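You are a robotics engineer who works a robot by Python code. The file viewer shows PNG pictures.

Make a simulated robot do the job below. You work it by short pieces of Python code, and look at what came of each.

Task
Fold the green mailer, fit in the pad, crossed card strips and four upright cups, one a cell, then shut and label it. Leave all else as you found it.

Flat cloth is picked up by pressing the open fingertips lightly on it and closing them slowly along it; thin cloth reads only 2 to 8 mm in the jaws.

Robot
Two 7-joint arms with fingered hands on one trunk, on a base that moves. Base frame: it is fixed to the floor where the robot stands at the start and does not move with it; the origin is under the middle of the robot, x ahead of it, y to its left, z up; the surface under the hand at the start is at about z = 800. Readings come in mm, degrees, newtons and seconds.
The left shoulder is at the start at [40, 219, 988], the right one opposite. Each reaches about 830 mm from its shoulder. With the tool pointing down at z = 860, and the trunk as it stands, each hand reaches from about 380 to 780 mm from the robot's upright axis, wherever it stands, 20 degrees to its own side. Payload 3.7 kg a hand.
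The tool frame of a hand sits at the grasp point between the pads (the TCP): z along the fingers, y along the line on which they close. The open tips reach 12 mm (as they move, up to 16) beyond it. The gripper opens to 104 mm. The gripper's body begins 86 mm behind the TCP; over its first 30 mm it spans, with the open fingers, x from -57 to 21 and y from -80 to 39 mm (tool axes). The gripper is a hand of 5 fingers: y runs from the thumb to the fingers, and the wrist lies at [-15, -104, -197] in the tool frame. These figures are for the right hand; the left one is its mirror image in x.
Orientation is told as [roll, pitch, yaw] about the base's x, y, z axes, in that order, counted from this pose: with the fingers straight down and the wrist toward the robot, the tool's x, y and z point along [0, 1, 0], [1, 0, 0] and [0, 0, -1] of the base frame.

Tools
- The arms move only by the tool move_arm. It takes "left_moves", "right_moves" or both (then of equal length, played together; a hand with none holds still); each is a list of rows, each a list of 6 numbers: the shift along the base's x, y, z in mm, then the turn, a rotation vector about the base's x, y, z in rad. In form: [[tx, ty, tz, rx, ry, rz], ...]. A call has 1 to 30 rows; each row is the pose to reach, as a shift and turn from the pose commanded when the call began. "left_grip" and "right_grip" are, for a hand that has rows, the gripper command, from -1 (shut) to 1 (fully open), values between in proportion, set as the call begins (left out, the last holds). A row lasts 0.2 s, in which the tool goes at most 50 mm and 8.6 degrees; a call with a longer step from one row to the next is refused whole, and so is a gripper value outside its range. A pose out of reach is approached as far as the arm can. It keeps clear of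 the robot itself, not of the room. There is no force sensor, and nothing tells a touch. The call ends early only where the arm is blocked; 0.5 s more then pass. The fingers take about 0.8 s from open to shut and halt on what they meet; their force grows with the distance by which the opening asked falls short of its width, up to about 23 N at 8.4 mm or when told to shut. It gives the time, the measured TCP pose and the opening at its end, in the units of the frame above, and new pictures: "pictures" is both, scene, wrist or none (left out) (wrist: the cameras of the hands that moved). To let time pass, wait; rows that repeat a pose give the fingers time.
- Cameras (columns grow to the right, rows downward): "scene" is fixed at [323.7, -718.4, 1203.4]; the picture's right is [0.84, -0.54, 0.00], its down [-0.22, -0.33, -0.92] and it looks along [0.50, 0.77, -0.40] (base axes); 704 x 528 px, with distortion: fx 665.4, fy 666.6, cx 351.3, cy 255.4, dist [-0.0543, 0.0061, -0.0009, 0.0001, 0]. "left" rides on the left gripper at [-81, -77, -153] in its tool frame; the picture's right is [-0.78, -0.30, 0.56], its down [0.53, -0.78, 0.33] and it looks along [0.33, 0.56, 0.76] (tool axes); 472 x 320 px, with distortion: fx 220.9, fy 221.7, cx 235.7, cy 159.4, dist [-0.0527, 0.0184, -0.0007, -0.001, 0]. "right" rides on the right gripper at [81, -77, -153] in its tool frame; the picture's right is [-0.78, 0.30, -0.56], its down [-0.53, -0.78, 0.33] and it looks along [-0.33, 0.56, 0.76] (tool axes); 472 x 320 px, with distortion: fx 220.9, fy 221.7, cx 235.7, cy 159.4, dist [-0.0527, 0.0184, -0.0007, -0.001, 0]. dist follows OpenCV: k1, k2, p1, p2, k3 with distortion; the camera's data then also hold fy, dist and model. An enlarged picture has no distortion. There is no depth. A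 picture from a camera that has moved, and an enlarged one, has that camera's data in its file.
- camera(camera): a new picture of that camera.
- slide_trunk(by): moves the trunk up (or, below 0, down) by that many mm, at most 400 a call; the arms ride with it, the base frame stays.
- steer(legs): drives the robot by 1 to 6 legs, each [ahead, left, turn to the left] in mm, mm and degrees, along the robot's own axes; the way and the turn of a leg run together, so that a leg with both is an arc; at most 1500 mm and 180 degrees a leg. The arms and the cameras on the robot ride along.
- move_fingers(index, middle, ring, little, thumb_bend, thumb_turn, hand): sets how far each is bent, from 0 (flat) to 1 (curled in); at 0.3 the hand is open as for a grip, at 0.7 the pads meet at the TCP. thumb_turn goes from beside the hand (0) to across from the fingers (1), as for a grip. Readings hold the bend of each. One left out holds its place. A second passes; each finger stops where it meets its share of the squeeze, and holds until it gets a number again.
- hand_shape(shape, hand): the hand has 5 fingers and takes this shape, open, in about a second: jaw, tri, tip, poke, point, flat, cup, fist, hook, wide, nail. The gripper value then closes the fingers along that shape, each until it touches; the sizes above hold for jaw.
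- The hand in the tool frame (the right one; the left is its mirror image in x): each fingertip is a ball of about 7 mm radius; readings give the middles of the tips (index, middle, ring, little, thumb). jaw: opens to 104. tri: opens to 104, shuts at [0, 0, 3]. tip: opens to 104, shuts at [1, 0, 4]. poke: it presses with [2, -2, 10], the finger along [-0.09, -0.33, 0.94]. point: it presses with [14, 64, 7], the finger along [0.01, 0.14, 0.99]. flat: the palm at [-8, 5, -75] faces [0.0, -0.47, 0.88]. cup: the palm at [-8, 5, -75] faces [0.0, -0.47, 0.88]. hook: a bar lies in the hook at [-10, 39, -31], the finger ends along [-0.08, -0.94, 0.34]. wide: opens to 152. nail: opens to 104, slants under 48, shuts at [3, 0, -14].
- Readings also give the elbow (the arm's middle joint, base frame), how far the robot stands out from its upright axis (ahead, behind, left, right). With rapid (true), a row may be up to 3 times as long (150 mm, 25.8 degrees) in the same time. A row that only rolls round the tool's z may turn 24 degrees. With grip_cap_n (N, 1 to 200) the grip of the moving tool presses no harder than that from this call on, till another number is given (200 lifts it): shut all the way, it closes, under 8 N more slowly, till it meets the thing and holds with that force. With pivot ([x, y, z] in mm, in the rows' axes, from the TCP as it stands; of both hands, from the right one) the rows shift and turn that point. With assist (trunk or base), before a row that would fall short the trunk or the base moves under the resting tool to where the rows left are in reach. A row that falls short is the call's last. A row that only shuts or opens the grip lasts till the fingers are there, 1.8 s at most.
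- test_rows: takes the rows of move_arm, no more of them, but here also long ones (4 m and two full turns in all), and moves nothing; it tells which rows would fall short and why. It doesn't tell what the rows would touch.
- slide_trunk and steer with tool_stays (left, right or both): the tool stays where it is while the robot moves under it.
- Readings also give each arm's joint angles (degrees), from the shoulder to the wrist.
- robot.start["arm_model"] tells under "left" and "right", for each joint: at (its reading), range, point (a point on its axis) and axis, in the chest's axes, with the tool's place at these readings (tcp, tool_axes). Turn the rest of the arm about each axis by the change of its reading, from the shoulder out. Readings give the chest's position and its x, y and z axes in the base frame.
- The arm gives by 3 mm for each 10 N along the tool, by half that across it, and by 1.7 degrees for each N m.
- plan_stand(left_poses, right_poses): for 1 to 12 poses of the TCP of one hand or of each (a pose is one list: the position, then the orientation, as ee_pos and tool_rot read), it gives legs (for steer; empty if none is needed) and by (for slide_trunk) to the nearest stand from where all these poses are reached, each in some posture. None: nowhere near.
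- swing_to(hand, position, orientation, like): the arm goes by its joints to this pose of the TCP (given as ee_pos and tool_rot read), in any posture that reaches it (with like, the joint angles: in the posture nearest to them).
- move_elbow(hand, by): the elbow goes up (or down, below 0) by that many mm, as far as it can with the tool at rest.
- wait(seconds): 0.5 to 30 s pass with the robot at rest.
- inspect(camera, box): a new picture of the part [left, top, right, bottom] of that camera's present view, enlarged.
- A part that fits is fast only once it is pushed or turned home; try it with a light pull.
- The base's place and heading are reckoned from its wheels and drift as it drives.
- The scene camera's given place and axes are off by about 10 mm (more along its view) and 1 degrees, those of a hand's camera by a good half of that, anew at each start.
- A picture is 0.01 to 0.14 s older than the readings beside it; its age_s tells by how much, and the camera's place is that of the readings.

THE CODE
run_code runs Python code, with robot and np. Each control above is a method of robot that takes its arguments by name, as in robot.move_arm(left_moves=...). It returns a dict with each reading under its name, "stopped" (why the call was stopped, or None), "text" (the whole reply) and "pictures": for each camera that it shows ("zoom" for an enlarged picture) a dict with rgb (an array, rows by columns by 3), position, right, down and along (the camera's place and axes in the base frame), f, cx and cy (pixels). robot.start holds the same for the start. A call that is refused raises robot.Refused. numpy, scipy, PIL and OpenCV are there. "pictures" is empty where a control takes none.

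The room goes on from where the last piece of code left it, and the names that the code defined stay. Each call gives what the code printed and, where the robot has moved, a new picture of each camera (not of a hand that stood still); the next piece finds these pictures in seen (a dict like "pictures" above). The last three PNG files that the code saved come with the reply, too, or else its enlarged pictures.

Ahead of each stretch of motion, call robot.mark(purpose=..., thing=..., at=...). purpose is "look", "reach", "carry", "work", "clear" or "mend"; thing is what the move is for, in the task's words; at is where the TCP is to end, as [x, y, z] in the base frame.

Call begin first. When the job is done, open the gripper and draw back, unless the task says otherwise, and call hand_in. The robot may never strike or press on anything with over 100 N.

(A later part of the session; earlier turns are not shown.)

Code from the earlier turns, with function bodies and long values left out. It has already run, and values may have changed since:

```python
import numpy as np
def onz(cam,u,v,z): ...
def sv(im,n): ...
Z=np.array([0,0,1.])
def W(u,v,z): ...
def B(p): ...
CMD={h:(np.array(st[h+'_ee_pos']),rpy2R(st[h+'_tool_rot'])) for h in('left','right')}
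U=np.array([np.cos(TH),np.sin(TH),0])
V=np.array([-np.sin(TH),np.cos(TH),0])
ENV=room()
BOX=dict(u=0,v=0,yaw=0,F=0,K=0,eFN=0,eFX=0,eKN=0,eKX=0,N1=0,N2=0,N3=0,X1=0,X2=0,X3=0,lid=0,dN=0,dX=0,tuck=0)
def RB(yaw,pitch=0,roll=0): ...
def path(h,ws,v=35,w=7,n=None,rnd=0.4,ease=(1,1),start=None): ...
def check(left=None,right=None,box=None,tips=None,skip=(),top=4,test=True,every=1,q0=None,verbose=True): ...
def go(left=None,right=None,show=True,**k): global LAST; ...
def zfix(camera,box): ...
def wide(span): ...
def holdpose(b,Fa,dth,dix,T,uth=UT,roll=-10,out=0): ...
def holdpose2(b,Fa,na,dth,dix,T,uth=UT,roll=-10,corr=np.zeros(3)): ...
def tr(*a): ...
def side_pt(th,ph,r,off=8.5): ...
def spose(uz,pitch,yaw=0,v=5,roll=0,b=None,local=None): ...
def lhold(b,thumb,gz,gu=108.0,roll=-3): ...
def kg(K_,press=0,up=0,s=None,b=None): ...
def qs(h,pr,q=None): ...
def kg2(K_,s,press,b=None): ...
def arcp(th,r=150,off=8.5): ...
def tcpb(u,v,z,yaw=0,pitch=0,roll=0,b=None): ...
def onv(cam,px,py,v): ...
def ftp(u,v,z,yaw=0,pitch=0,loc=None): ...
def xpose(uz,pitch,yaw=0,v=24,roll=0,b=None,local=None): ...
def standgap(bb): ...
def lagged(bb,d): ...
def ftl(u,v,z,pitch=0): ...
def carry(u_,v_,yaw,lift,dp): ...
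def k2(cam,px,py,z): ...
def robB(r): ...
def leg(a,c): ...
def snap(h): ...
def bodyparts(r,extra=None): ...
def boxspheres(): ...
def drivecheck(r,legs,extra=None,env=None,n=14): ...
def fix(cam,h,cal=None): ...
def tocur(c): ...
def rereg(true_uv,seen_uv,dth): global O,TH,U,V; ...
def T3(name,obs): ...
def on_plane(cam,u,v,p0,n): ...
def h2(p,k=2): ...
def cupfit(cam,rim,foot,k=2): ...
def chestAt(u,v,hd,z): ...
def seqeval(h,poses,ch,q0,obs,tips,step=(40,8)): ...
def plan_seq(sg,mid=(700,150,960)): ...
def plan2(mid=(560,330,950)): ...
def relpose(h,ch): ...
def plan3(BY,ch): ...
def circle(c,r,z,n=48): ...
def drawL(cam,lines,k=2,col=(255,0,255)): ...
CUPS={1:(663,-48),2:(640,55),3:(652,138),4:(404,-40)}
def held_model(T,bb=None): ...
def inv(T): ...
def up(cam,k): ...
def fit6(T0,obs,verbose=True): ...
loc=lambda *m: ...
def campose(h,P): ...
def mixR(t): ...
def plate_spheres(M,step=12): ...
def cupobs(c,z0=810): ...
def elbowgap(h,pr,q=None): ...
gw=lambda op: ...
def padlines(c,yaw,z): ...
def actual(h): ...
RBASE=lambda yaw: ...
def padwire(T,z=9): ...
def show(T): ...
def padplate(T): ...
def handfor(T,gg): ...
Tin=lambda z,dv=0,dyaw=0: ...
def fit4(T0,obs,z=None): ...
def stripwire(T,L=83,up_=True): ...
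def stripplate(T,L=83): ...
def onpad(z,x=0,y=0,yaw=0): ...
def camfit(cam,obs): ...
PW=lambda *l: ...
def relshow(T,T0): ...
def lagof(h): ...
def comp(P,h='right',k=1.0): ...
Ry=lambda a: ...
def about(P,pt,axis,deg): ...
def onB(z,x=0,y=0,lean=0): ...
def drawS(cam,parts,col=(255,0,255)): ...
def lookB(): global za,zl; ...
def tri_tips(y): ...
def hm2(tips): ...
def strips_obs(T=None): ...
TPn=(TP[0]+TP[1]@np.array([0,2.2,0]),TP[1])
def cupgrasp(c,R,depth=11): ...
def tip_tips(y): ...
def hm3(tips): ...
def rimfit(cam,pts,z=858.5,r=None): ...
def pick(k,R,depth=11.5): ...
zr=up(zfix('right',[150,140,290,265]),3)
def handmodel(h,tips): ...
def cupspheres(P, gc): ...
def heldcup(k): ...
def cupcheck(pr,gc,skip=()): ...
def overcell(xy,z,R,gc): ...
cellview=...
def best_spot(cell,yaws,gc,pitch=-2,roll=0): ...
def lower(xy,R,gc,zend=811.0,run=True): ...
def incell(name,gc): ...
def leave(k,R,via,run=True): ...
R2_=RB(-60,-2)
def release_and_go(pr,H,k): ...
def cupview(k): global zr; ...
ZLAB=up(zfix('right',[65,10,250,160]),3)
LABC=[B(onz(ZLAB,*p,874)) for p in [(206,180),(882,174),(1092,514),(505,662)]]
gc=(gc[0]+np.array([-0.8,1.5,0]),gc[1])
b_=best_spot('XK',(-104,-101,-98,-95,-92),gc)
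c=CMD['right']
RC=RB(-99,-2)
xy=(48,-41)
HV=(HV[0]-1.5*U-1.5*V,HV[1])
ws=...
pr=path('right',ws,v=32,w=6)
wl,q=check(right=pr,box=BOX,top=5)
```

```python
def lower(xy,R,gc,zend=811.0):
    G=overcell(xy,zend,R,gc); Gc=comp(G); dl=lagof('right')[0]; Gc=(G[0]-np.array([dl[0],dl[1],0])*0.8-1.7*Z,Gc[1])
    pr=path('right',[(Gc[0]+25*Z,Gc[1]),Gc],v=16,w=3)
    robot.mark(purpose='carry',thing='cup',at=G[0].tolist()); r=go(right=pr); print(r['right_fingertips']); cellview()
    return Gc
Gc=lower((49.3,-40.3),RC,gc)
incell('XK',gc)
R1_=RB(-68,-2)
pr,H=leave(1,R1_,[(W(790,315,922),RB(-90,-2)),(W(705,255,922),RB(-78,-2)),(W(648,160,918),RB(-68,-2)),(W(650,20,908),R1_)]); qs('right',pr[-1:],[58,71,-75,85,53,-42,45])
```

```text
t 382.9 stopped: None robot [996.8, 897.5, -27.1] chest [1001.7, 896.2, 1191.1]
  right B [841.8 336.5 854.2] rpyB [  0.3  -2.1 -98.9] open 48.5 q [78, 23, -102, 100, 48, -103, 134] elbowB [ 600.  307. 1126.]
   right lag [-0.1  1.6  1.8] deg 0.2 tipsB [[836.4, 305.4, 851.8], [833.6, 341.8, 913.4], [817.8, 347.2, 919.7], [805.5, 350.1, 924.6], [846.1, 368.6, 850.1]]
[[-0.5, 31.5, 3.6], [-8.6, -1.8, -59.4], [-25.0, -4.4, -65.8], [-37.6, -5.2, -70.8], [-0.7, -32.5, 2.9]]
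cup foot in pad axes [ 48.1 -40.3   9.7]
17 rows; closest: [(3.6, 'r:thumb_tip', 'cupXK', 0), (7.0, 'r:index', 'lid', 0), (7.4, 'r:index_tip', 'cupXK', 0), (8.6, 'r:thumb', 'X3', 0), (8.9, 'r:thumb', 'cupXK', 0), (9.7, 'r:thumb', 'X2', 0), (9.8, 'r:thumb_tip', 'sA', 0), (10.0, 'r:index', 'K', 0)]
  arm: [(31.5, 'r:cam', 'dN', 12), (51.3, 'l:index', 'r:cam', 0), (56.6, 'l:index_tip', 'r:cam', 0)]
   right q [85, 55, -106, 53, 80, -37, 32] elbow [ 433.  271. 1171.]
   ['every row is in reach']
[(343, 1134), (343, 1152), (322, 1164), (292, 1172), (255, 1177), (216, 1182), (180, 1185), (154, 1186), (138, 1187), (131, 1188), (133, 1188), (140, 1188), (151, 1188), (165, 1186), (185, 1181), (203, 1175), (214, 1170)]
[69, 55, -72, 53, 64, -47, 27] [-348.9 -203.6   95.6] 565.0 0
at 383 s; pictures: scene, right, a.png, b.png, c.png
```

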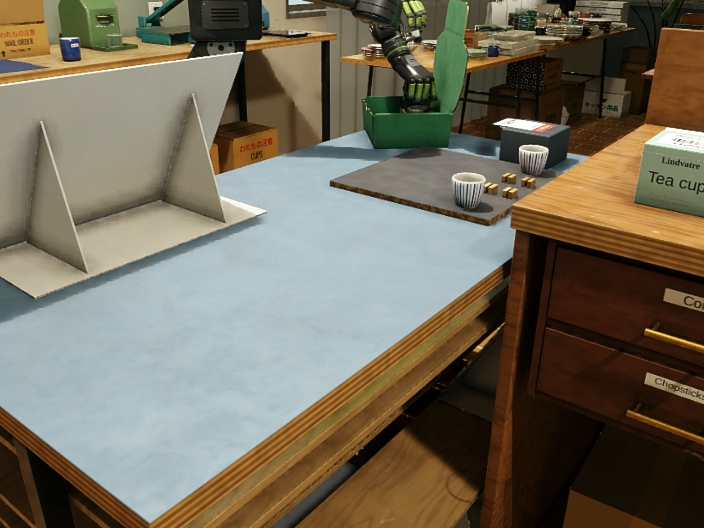

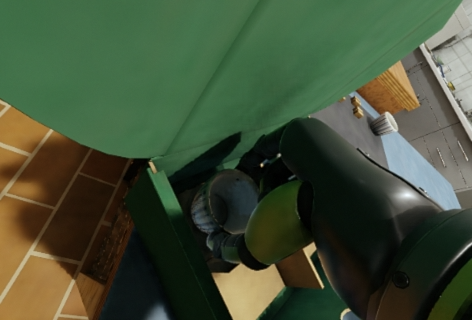

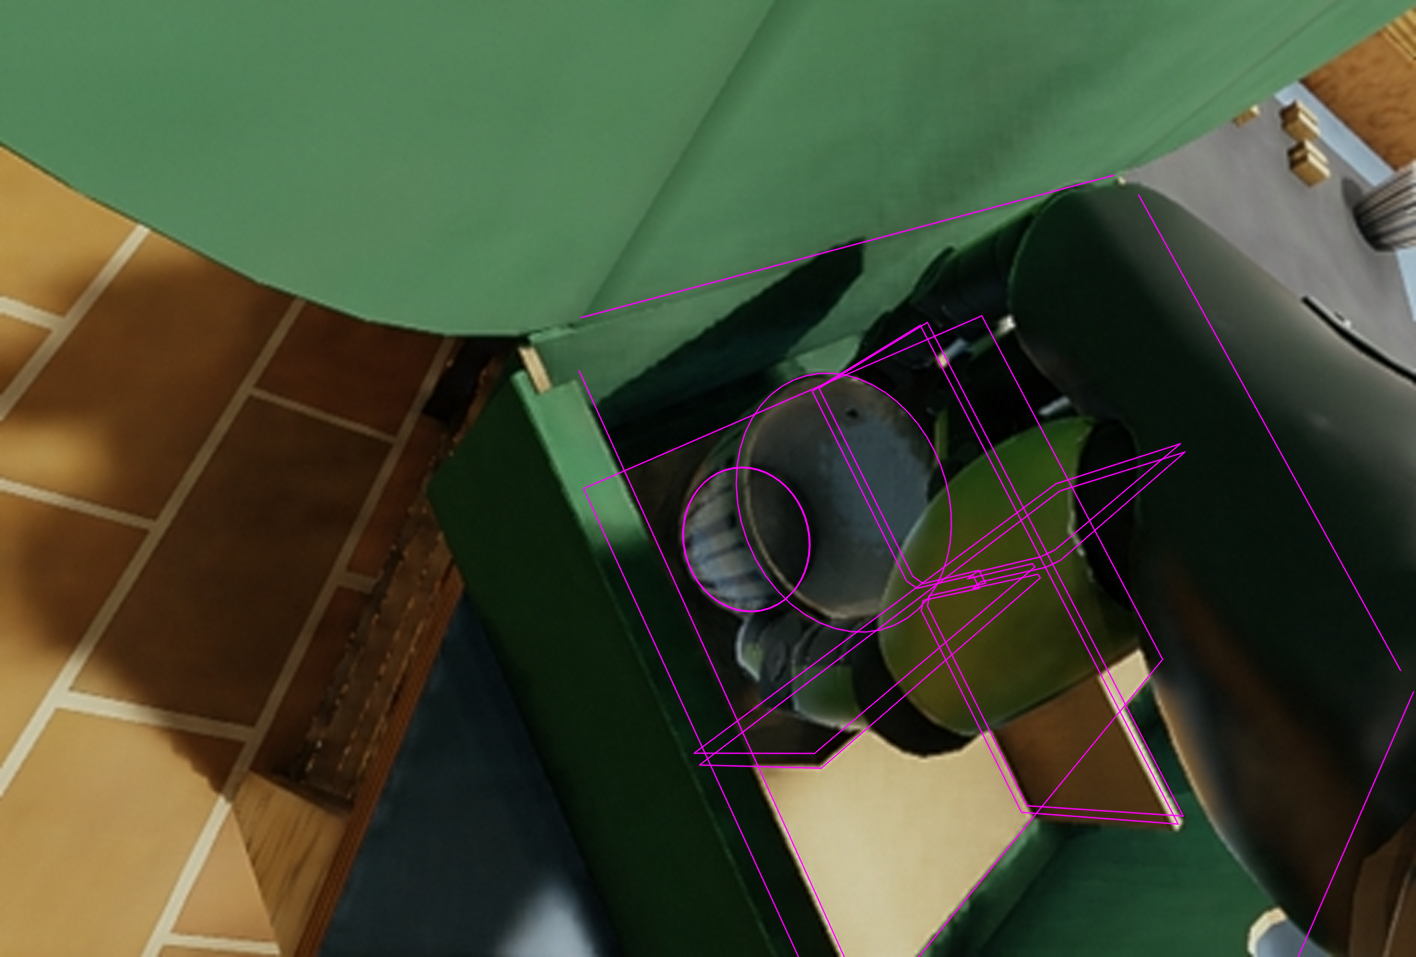

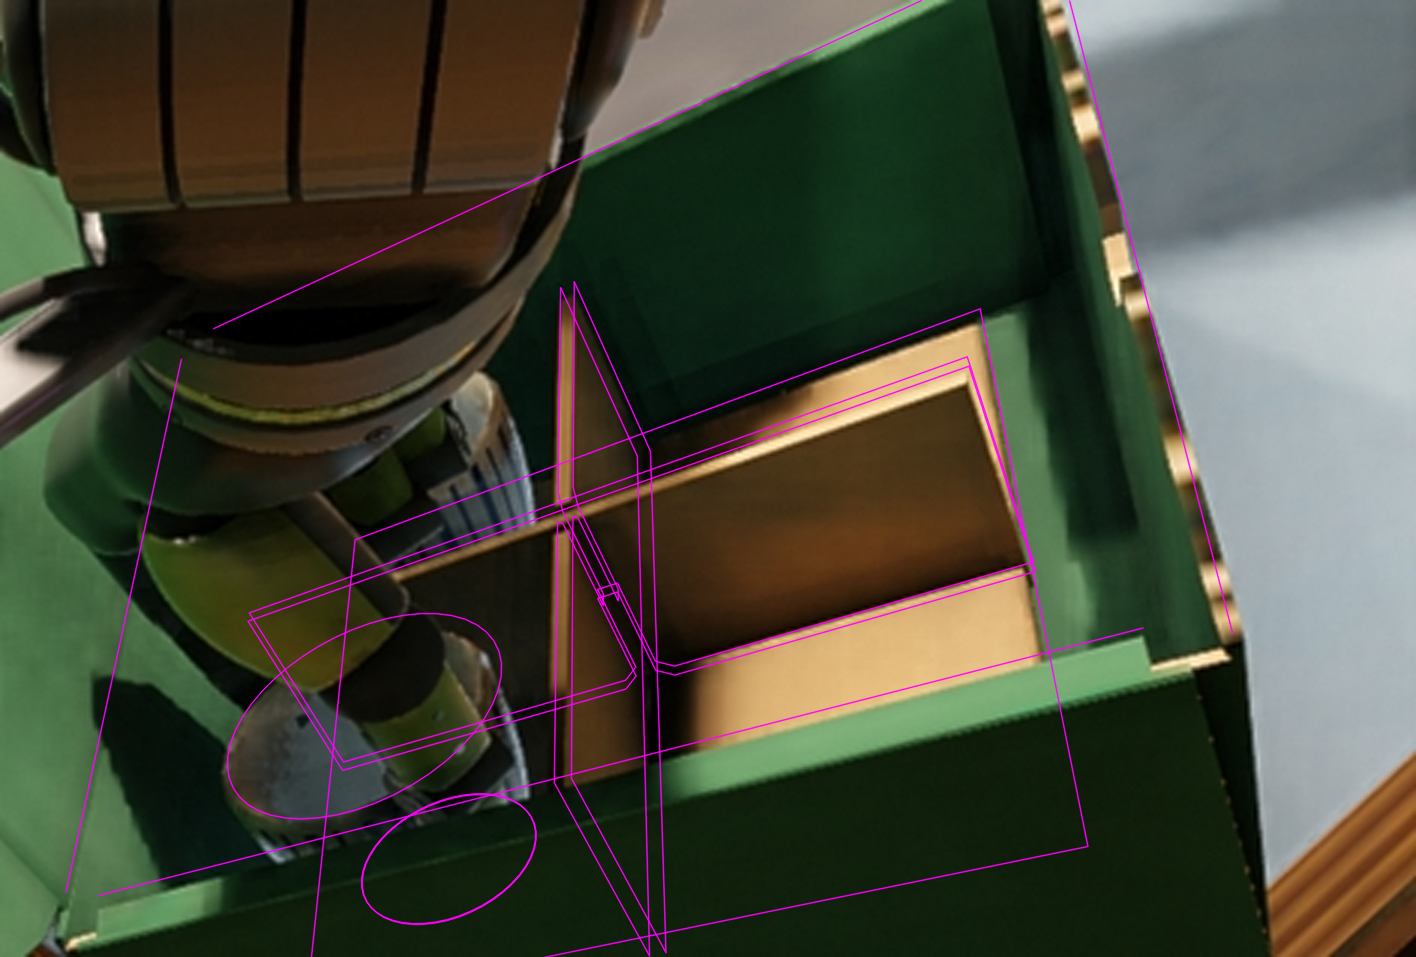

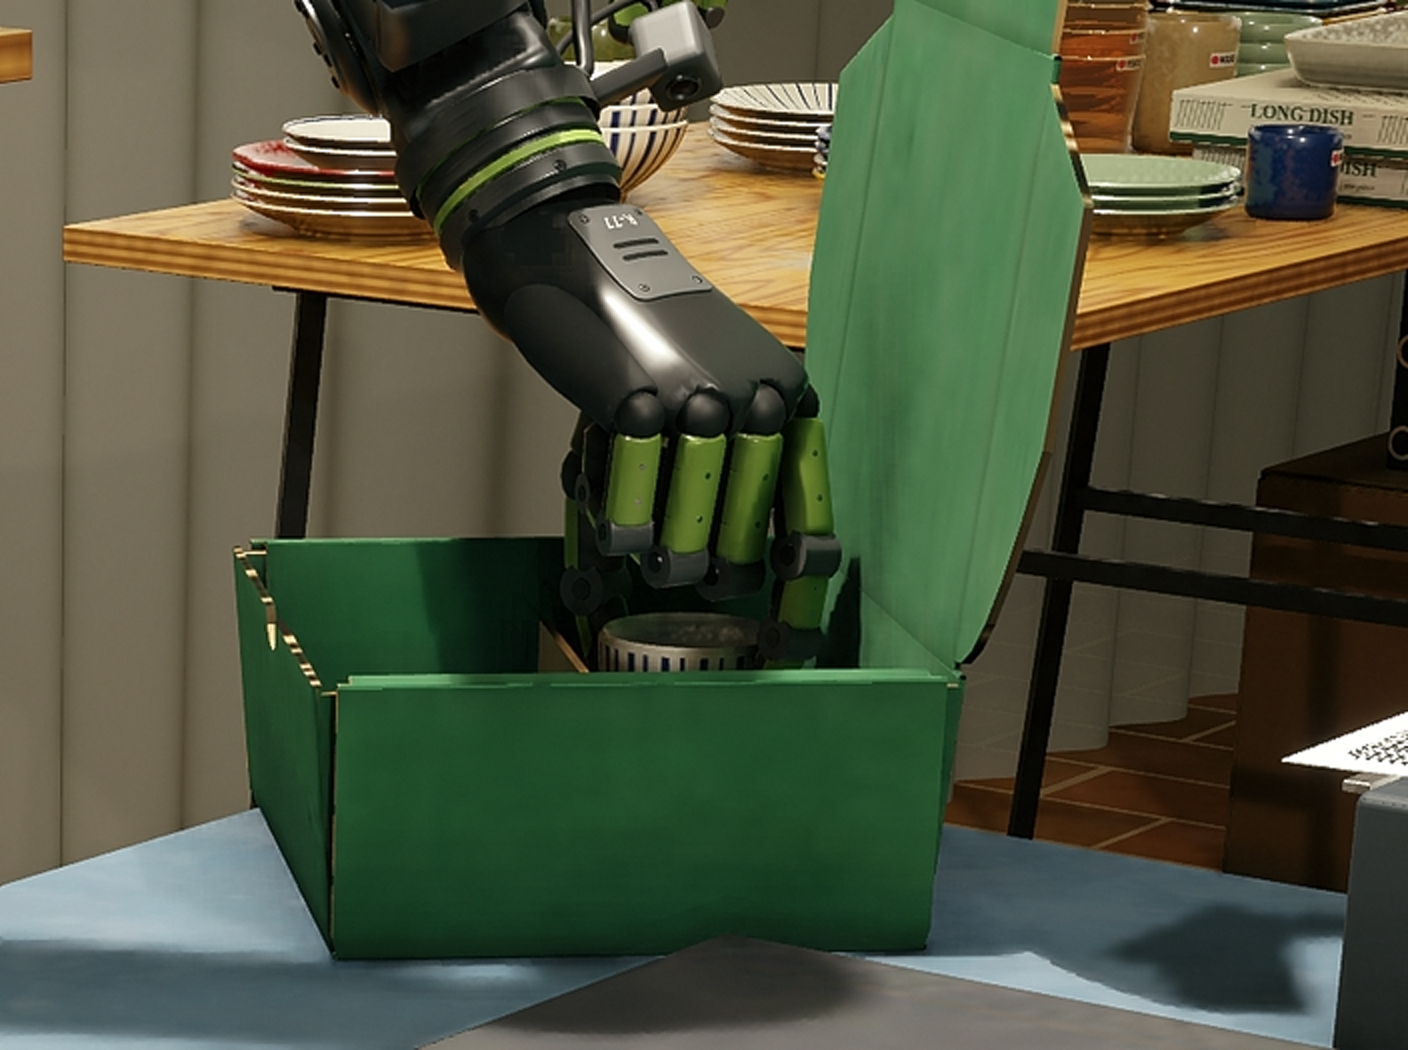

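```python
release_and_go(pr,H,1)
```

```text
t 384.2 stopped: None robot [996.8, 897.5, -27.1] chest [1001.6, 896.2, 1191.1]
  right B [841.8 336.4 854.7] rpyB [  0.2  -2.2 -99. ] open 68.7 q [78, 23, -102, 100, 48, -103, 134] elbowB [ 600.  307. 1126.]
   right lag [-0.1  1.5  2.3] deg 0.2 tipsB [[834.8, 296.4, 852.7], [833.0, 343.8, 901.2], [818.5, 347.7, 912.0], [808.0, 352.3, 915.3], [848.5, 376.6, 849.9]]
span 81.4 [-0.7 40.5  3.6] [  0.3 -40.9   3.2]
t 388.7 stopped: None robot [996.8, 897.5, -27.1] chest [1000.6, 894.0, 1195.1]
  right B [661.9 -48.9 898.2] rpyB [ -0.2  -2.  -68. ] open 68.8 q [85, 55, -105, 54, 78, -38, 33] elbowB [ 427.  274. 1173.]
   right lag [1.5 0.5 4.2] deg 0.2 tipsB [[676.5, -86.9, 896.0], [650.9, -47.2, 944.8], [635.4, -50.6, 953.4], [625.2, -52.7, 959.1], [646.9, -11.0, 893.6]]
at 389 s; pictures: scene, right, a.png, b.png
```

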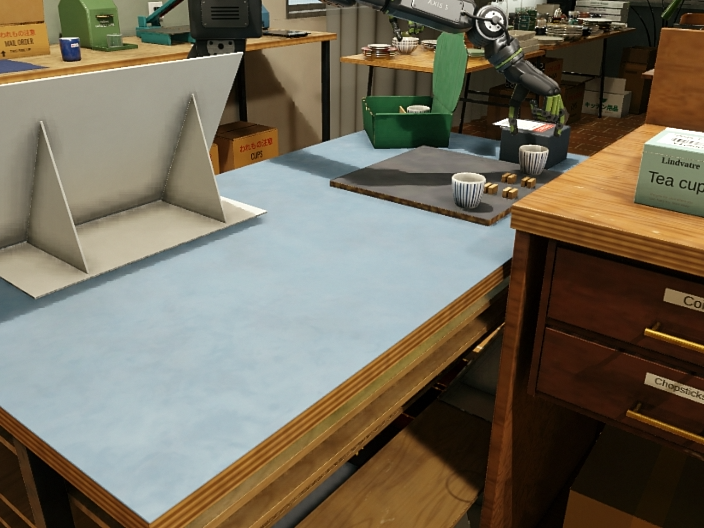

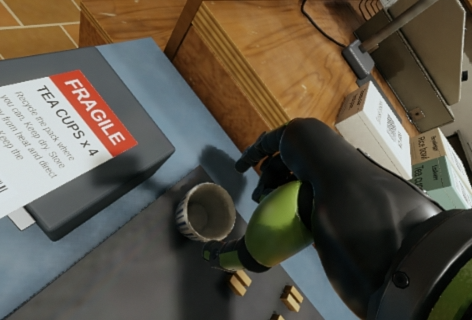

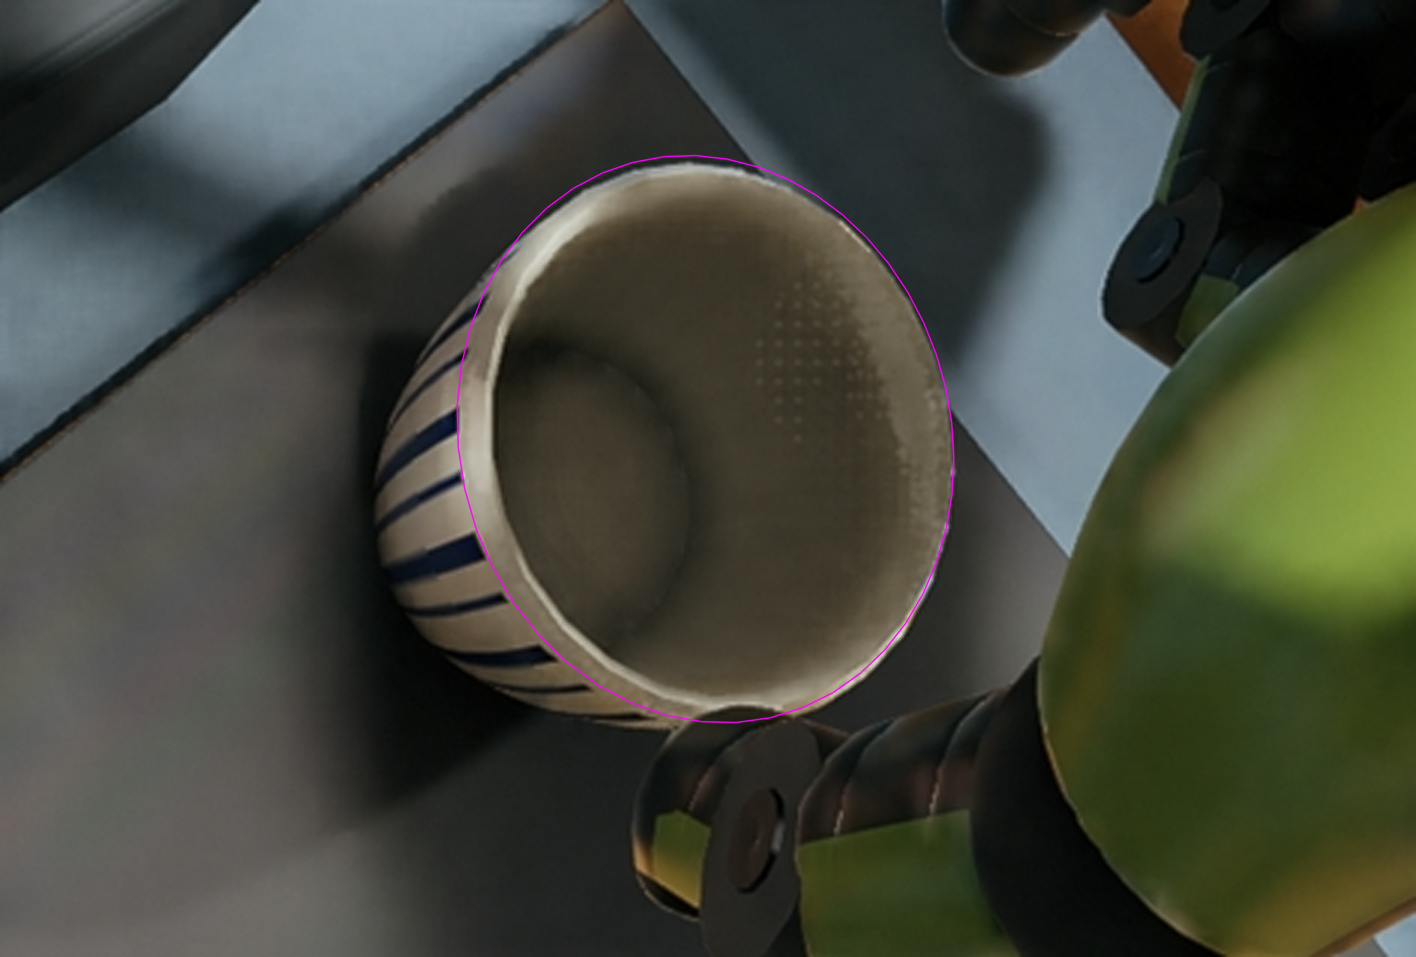

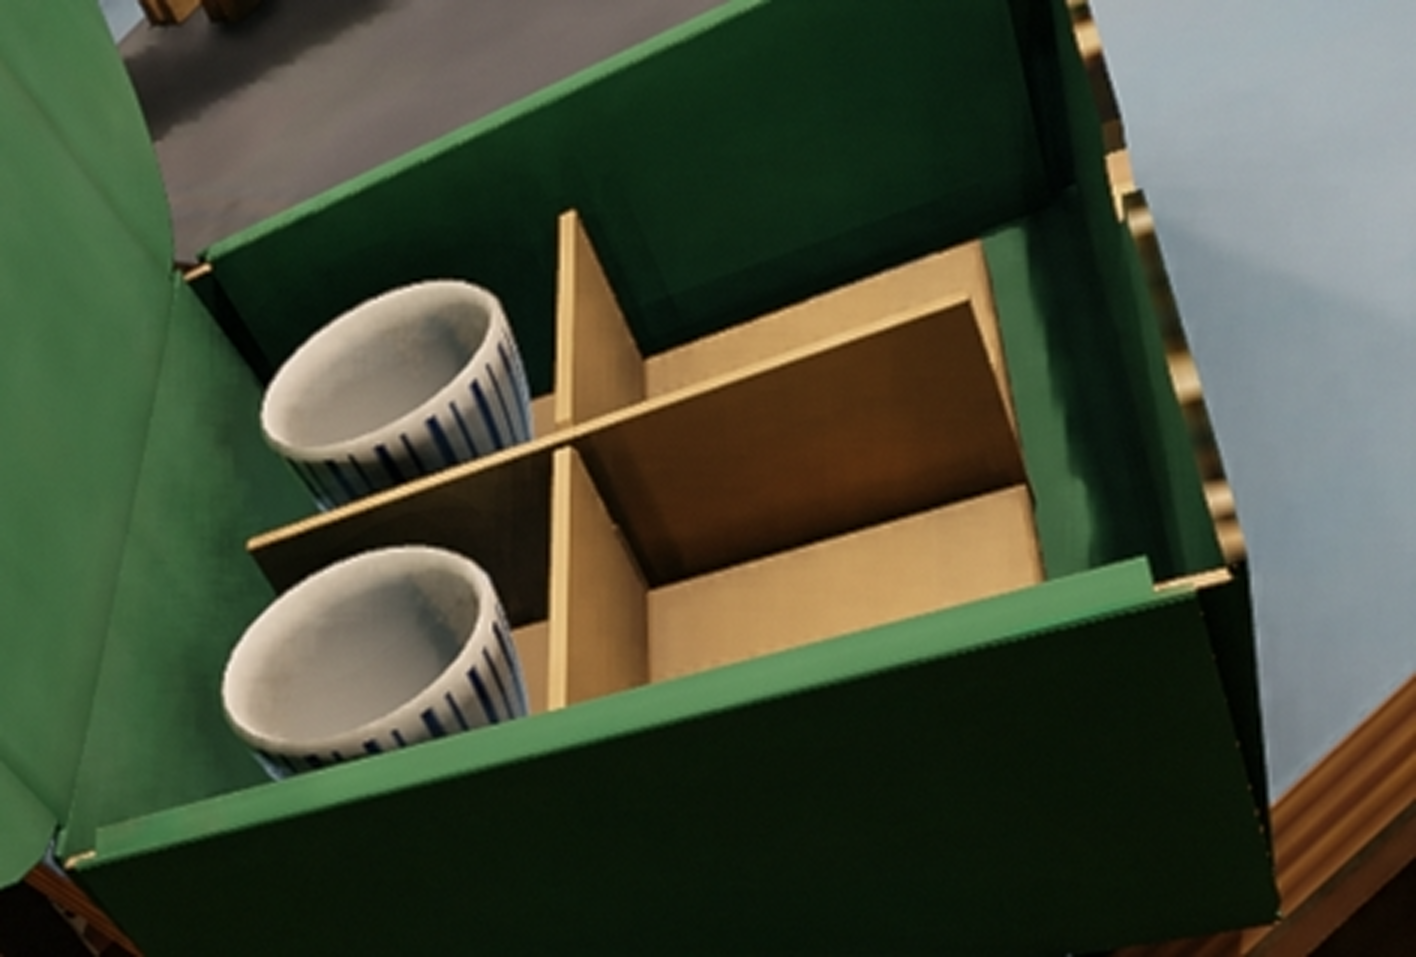

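```python
print(rimfit(zr,[(690,163),(770,177),(850,228),(915,318),(948,410),(952,480),(930,585),(880,662),(810,708),(520,245),(600,183),(462,430)]))
ZLAB2=up(zfix('right',[0,30,185,245]),3); sv(ZLAB2['rgb'],'b.png')
CUPS[1]=(660.1,-49.4); ENV.pop('cup1',None)
r=pick(1,R1_)
gc=heldcup(1); gc=(gc[0]+np.array([-0.4,1.5,0]),gc[1]); print(gc)
b1_=best_spot('XF',(-101,-98,-95),gc); b2_=best_spot('XF',(-4,-1,2,5,8),gc)
c=CMD['right']
for b_ in (b1_,b2_):
    RC=RB(b_[1],-2); HV=overcell(b_[2:4],852,RC,gc); f=lambda t: RB(-68+(b_[1]+68)*t,-2)
    ws=[(c[0]+55*Z,c[1]),(W(645,90,935),f(0.1)),(W(660,230,940),f(0.4)),(HV[0]+42*Z-45*TPn[1][:,0]-8*TPn[1][:,1],f(0.9)),(HV[0]+32*Z,RC),HV]
    pr=path('right',ws,v=36,w=6)
    wl,q=check(right=pr,box=BOX,top=5); cupcheck(pr,gc); print(elbowgap('right',pr))
sv(up(zfix('right',[150,140,290,265]),3)['rgb'],'a.png')
```

```text
(array([659.92, -49.15,  28.75]), array([ 0.04,  0.2 ,  0.05, -0.35, -0.02, -0.08,  0.14,  0.21, -0.08,
        0.08, -0.01, -0.17]))
t 390.0 stopped: None robot [996.8, 897.5, -27.1] chest [1001.0, 894.8, 1194.1]
  right B [659.1 -48.7 848.8] rpyB [  0.  -2. -68.] open 77.9 q [80, 52, -107, 49, 80, -32, 33] elbowB [ 441.  273. 1152.]
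   right lag [0.5 1.1 1.5] deg 0.2 tipsB [[676.1, -90.6, 846.6], [647.9, -47.0, 895.3], [632.4, -50.4, 903.9], [622.1, -52.5, 909.6], [641.6, -6.5, 844.4]]
off [-1.1  0.3 -2.7] 5
t 392.1 stopped: None robot [996.8, 897.5, -27.1] chest [1000.8, 894.9, 1194.1]
  right B [658.8 -48.6 848.4] rpyB [  0.1  -1.8 -67.9] open 46.9 q [80, 52, -106, 48, 81, -32, 32] elbowB [ 446.  272. 1150.]
   right lag [0.2 1.2 1.1] deg 0.2 tipsB [[671.5, -76.6, 845.9], [648.1, -46.3, 900.5], [632.2, -49.8, 907.6], [621.7, -54.0, 914.3], [647.2, -20.7, 844.1]]
[[1.2, 30.7, 3.5], [-9.0, -4.5, -52.3], [-25.0, -7.0, -59.5], [-36.3, -6.8, -66.2], [-0.3, -30.3, 3.3]] [0.51, 0.96, 0.98, 1.0, 0.52, 1.0]
(array([-1.10716145e-02,  6.00348587e-01,  3.83914220e+01]), array([ 0.00174447,  0.03141076, -0.99950504]))
(6.6, -98, 48, 45, [(6.6, 'thumb', 'X3'), (7.0, 'index', 'sB'), (7.2, 'index', 'sA'), (7.9, 'thumb', 'F')])
(5.9, -98, 48, 47, [(5.9, 'thumb', 'F'), (6.6, 'thumb', 'X3'), (7.0, 'index', 'sB'), (8.1, 'thumb', 'X2')])
(5.6, -95, 46, 45, [(5.6, 'index', 'sA'), (6.0, 'thumb', 'F'), (6.6, 'index', 'sB'), (9.9, 'index_tip', 'sB')])
(5.6, -95, 48, 45, [(5.6, 'index', 'sA'), (5.9, 'thumb', 'F'), (8.2, 'thumb', 'X3'), (8.5, 'index', 'sB')])
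(5.9, -1, 48, 43, [(5.9, 'index', 'sA'), (5.9, 'thumb', 'F'), (6.1, 'thumb', 'sB'), (8.7, 'index_tip', 'sA')])
(5.9, -1, 50, 43, [(5.9, 'index', 'sA'), (5.9, 'thumb', 'F'), (7.9, 'thumb', 'sB'), (8.5, 'index', 'X3')])
(5.9, -1, 52, 43, [(5.9, 'thumb', 'F'), (6.1, 'index', 'sA'), (6.5, 'index', 'X3'), (8.0, 'index', 'X2')])
(5.8, 2, 50, 45, [(5.8, 'thumb', 'F'), (6.5, 'thumb', 'sB'), (7.2, 'index', 'X3'), (8.6, 'index', 'X2')])
18 rows; closest: [(21.8, 'r:thumb', 'F', 17), (21.9, 'r:thumb_tip', 'F', 17), (22.2, 'r:thumb', 'X3', 17), (22.9, 'r:thumb', 'X2', 17), (23.6, 'r:thumb_tip', 'X3', 17)]
  arm: [(42.2, 'r:cam', 'dN', 3), (62.6, 'r:cam', 'tuck', 5), (66.2, 'r:cam', 'lid', 5)]
   right q [83, 24, -106, 120, 56, -111, 149] elbow [ 596.  298. 1154.]
   ['every row is in reach']
cup: [(16.1, 'tray', 0), (17.9, 'N2', 11), (19.3, 'N3', 11), (20.0, 'N1', 11), (22.5, 'F', 17), (22.5, 'sA', 17)]
[(215, 1157), (206, 1176), (187, 1190), (170, 1196), (157, 1199), (148, 1199), (142, 1199), (142, 1199), (145, 1199), (158, 1200), (180, 1201), (212, 1200), (249, 1197), (284, 1191), (314, 1183), (338, 1174), (343, 1160), (342, 1153)]
18 rows; closest: [(21.9, 'r:thumb', 'F', 17), (22.5, 'r:thumb_tip', 'F', 17), (26.4, 'r:index', 'X3', 17), (26.4, 'r:index', 'dN', 8), (27.0, 'r:index', 'X2', 17)]
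  arm: [(44.8, 'r:cam', 'dN', 3), (81.2, 'r:cam', 'tuck', 4), (82.8, 'r:cam', 'lid', 4)]
   right q [88, 58, -112, 127, 46, -40, 45] elbow [ 417.  272. 1180.]
   ['every row is in reach']
cup: [(17.1, 'tray', 0), (17.4, 'N2', 11), (18.9, 'N3', 11), (19.7, 'N1', 11), (20.9, 'sA', 17), (24.3, 'F', 17)]
[(215, 1158), (204, 1177), (182, 1190), (163, 1195), (147, 1197), (135, 1197), (126, 1196), (120, 1195), (117, 1194), (118, 1194), (122, 1195), (129, 1196), (140, 1197), (154, 1198), (172, 1199), (197, 1197), (204, 1186), (203, 1180)]
at 392 s; pictures: scene, right, b.png, a.png
```

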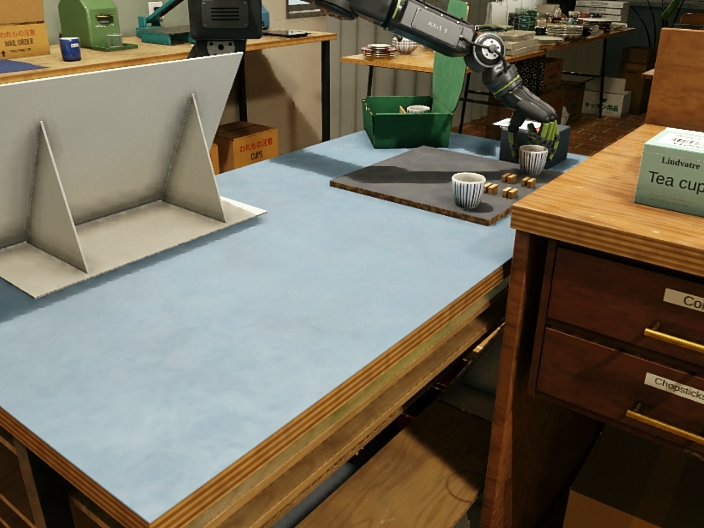

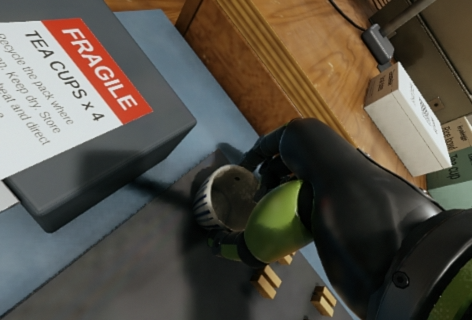

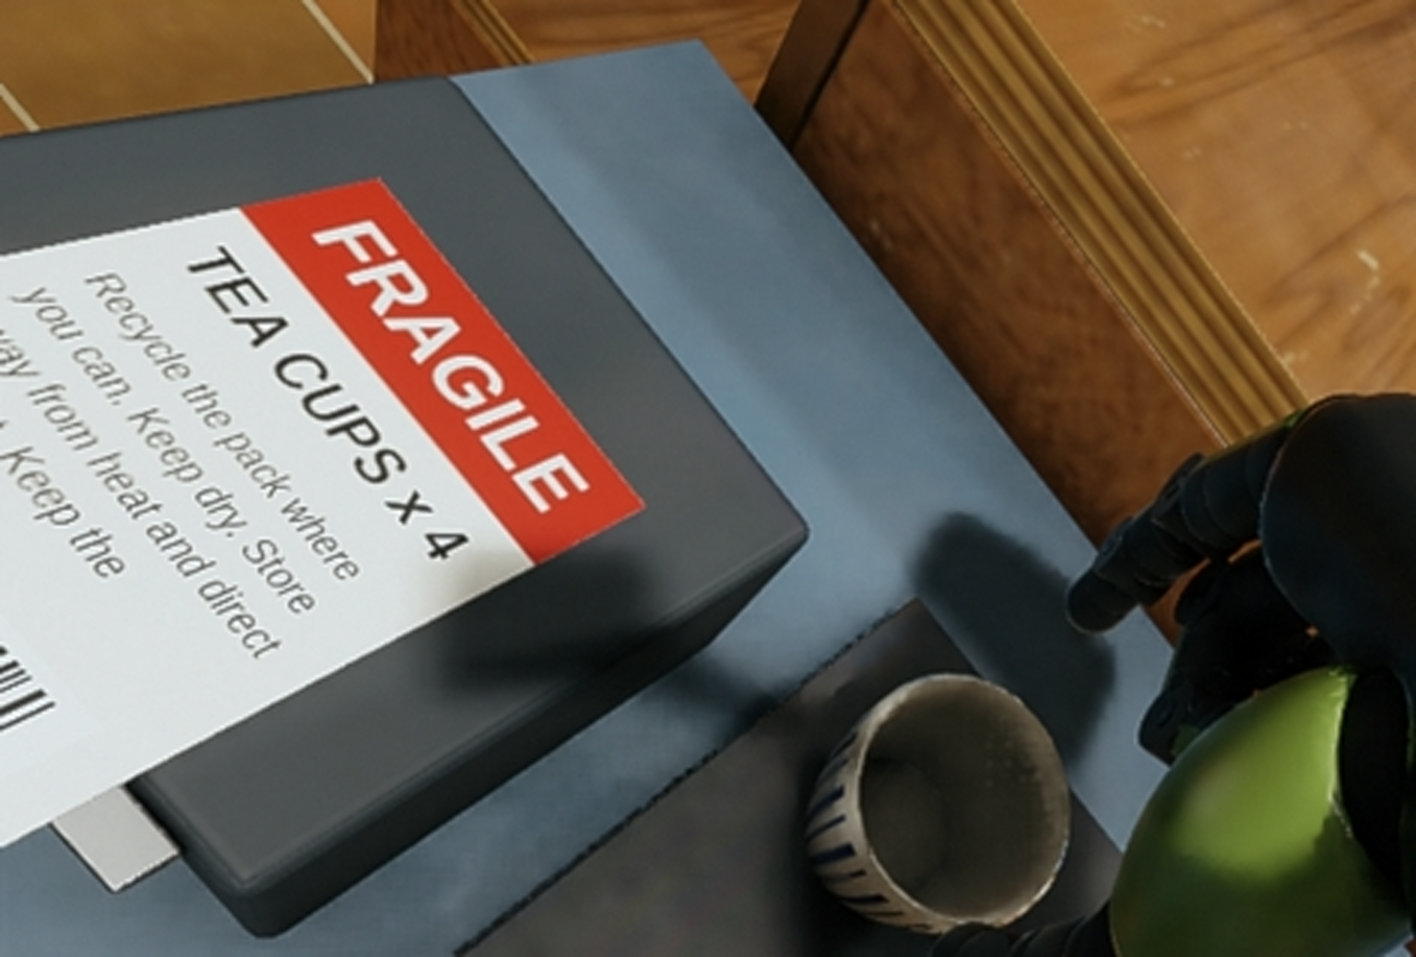

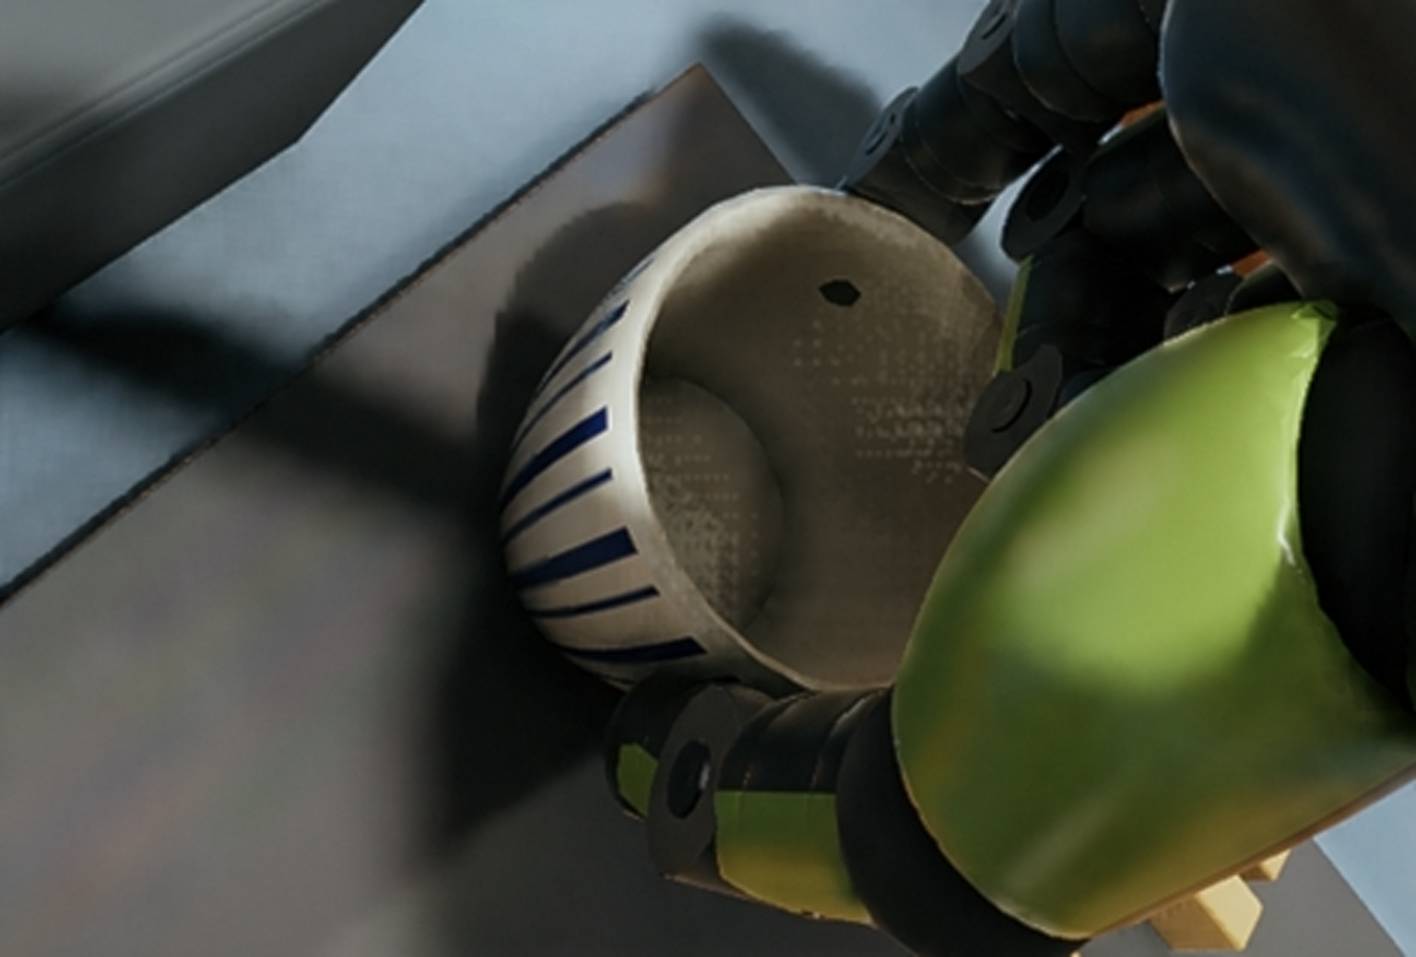

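```python
RC=RB(-98,-1.8); xy=(48.5,45); f=lambda t: RB(-68-30*t,-1.9)
HV=overcell(xy,854,RC,gc); HV=(HV[0]-1.0*U-2*V,HV[1])
ws=[(c[0]+55*Z,c[1]),(W(645,90,930),f(0.05)),(W(665,230,934),f(0.3)),(HV[0]+42*Z-45*TPn[1][:,0]-12*TPn[1][:,1],f(0.85)),(HV[0]+32*Z,RC),HV]
pr=path('right',ws,v=36,w=6)
wl,q=check(right=pr,box=BOX,top=5); cupcheck(pr,gc)
if wl[0][0]>8:
    robot.mark(purpose='carry',thing='cup',at=overcell(xy,811.3,RC,gc)[0].tolist())
    r=go(right=pr,grip_cap_n=8); print(r['right_fingertips']); cellview()
```

```text
17 rows; closest: [(23.4, 'r:thumb_tip', 'F', 16), (23.5, 'r:thumb', 'F', 16), (24.8, 'r:thumb', 'X3', 16), (25.4, 'r:thumb', 'X2', 16), (25.7, 'r:thumb_tip', 'X3', 16)]
  arm: [(39.3, 'r:cam', 'dN', 3), (64.6, 'r:cam', 'tuck', 5), (66.4, 'r:cam', 'lid', 5)]
   right q [83, 25, -105, 120, 56, -112, 149] elbow [ 593.  296. 1152.]
   ['every row is in reach']
cup: [(15.0, 'N2', 10), (16.4, 'N3', 10), (17.0, 'tray', 0), (17.1, 'N1', 10), (22.9, 'sA', 16), (24.1, 'F', 16)]
t 396.6 stopped: None robot [996.8, 897.5, -27.1] chest [1001.8, 897.4, 1194.4]
  right B [783.7 398.  892.6] rpyB [ -0.4  -1.7 -98.1] open 47.2 q [91, 22, -113, 120, 62, -104, 153] elbowB [ 605.  302. 1196.]
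   right lag [ 1.7 -0.5  0.2] deg 0.4 tipsB [[780.5, 367.4, 890.0], [775.6, 404.1, 949.9], [760.6, 408.6, 957.7], [748.9, 410.8, 962.7], [787.6, 428.0, 888.4]]
[[1.2, 30.7, 3.5], [-9.3, -3.2, -57.4], [-24.8, -5.3, -65.1], [-36.7, -5.6, -70.0], [-0.3, -30.3, 3.3]]
cup foot in pad axes [47.1 43.  52.9]
at 397 s; pictures: scene, right, a.png, b.png, c.png
```

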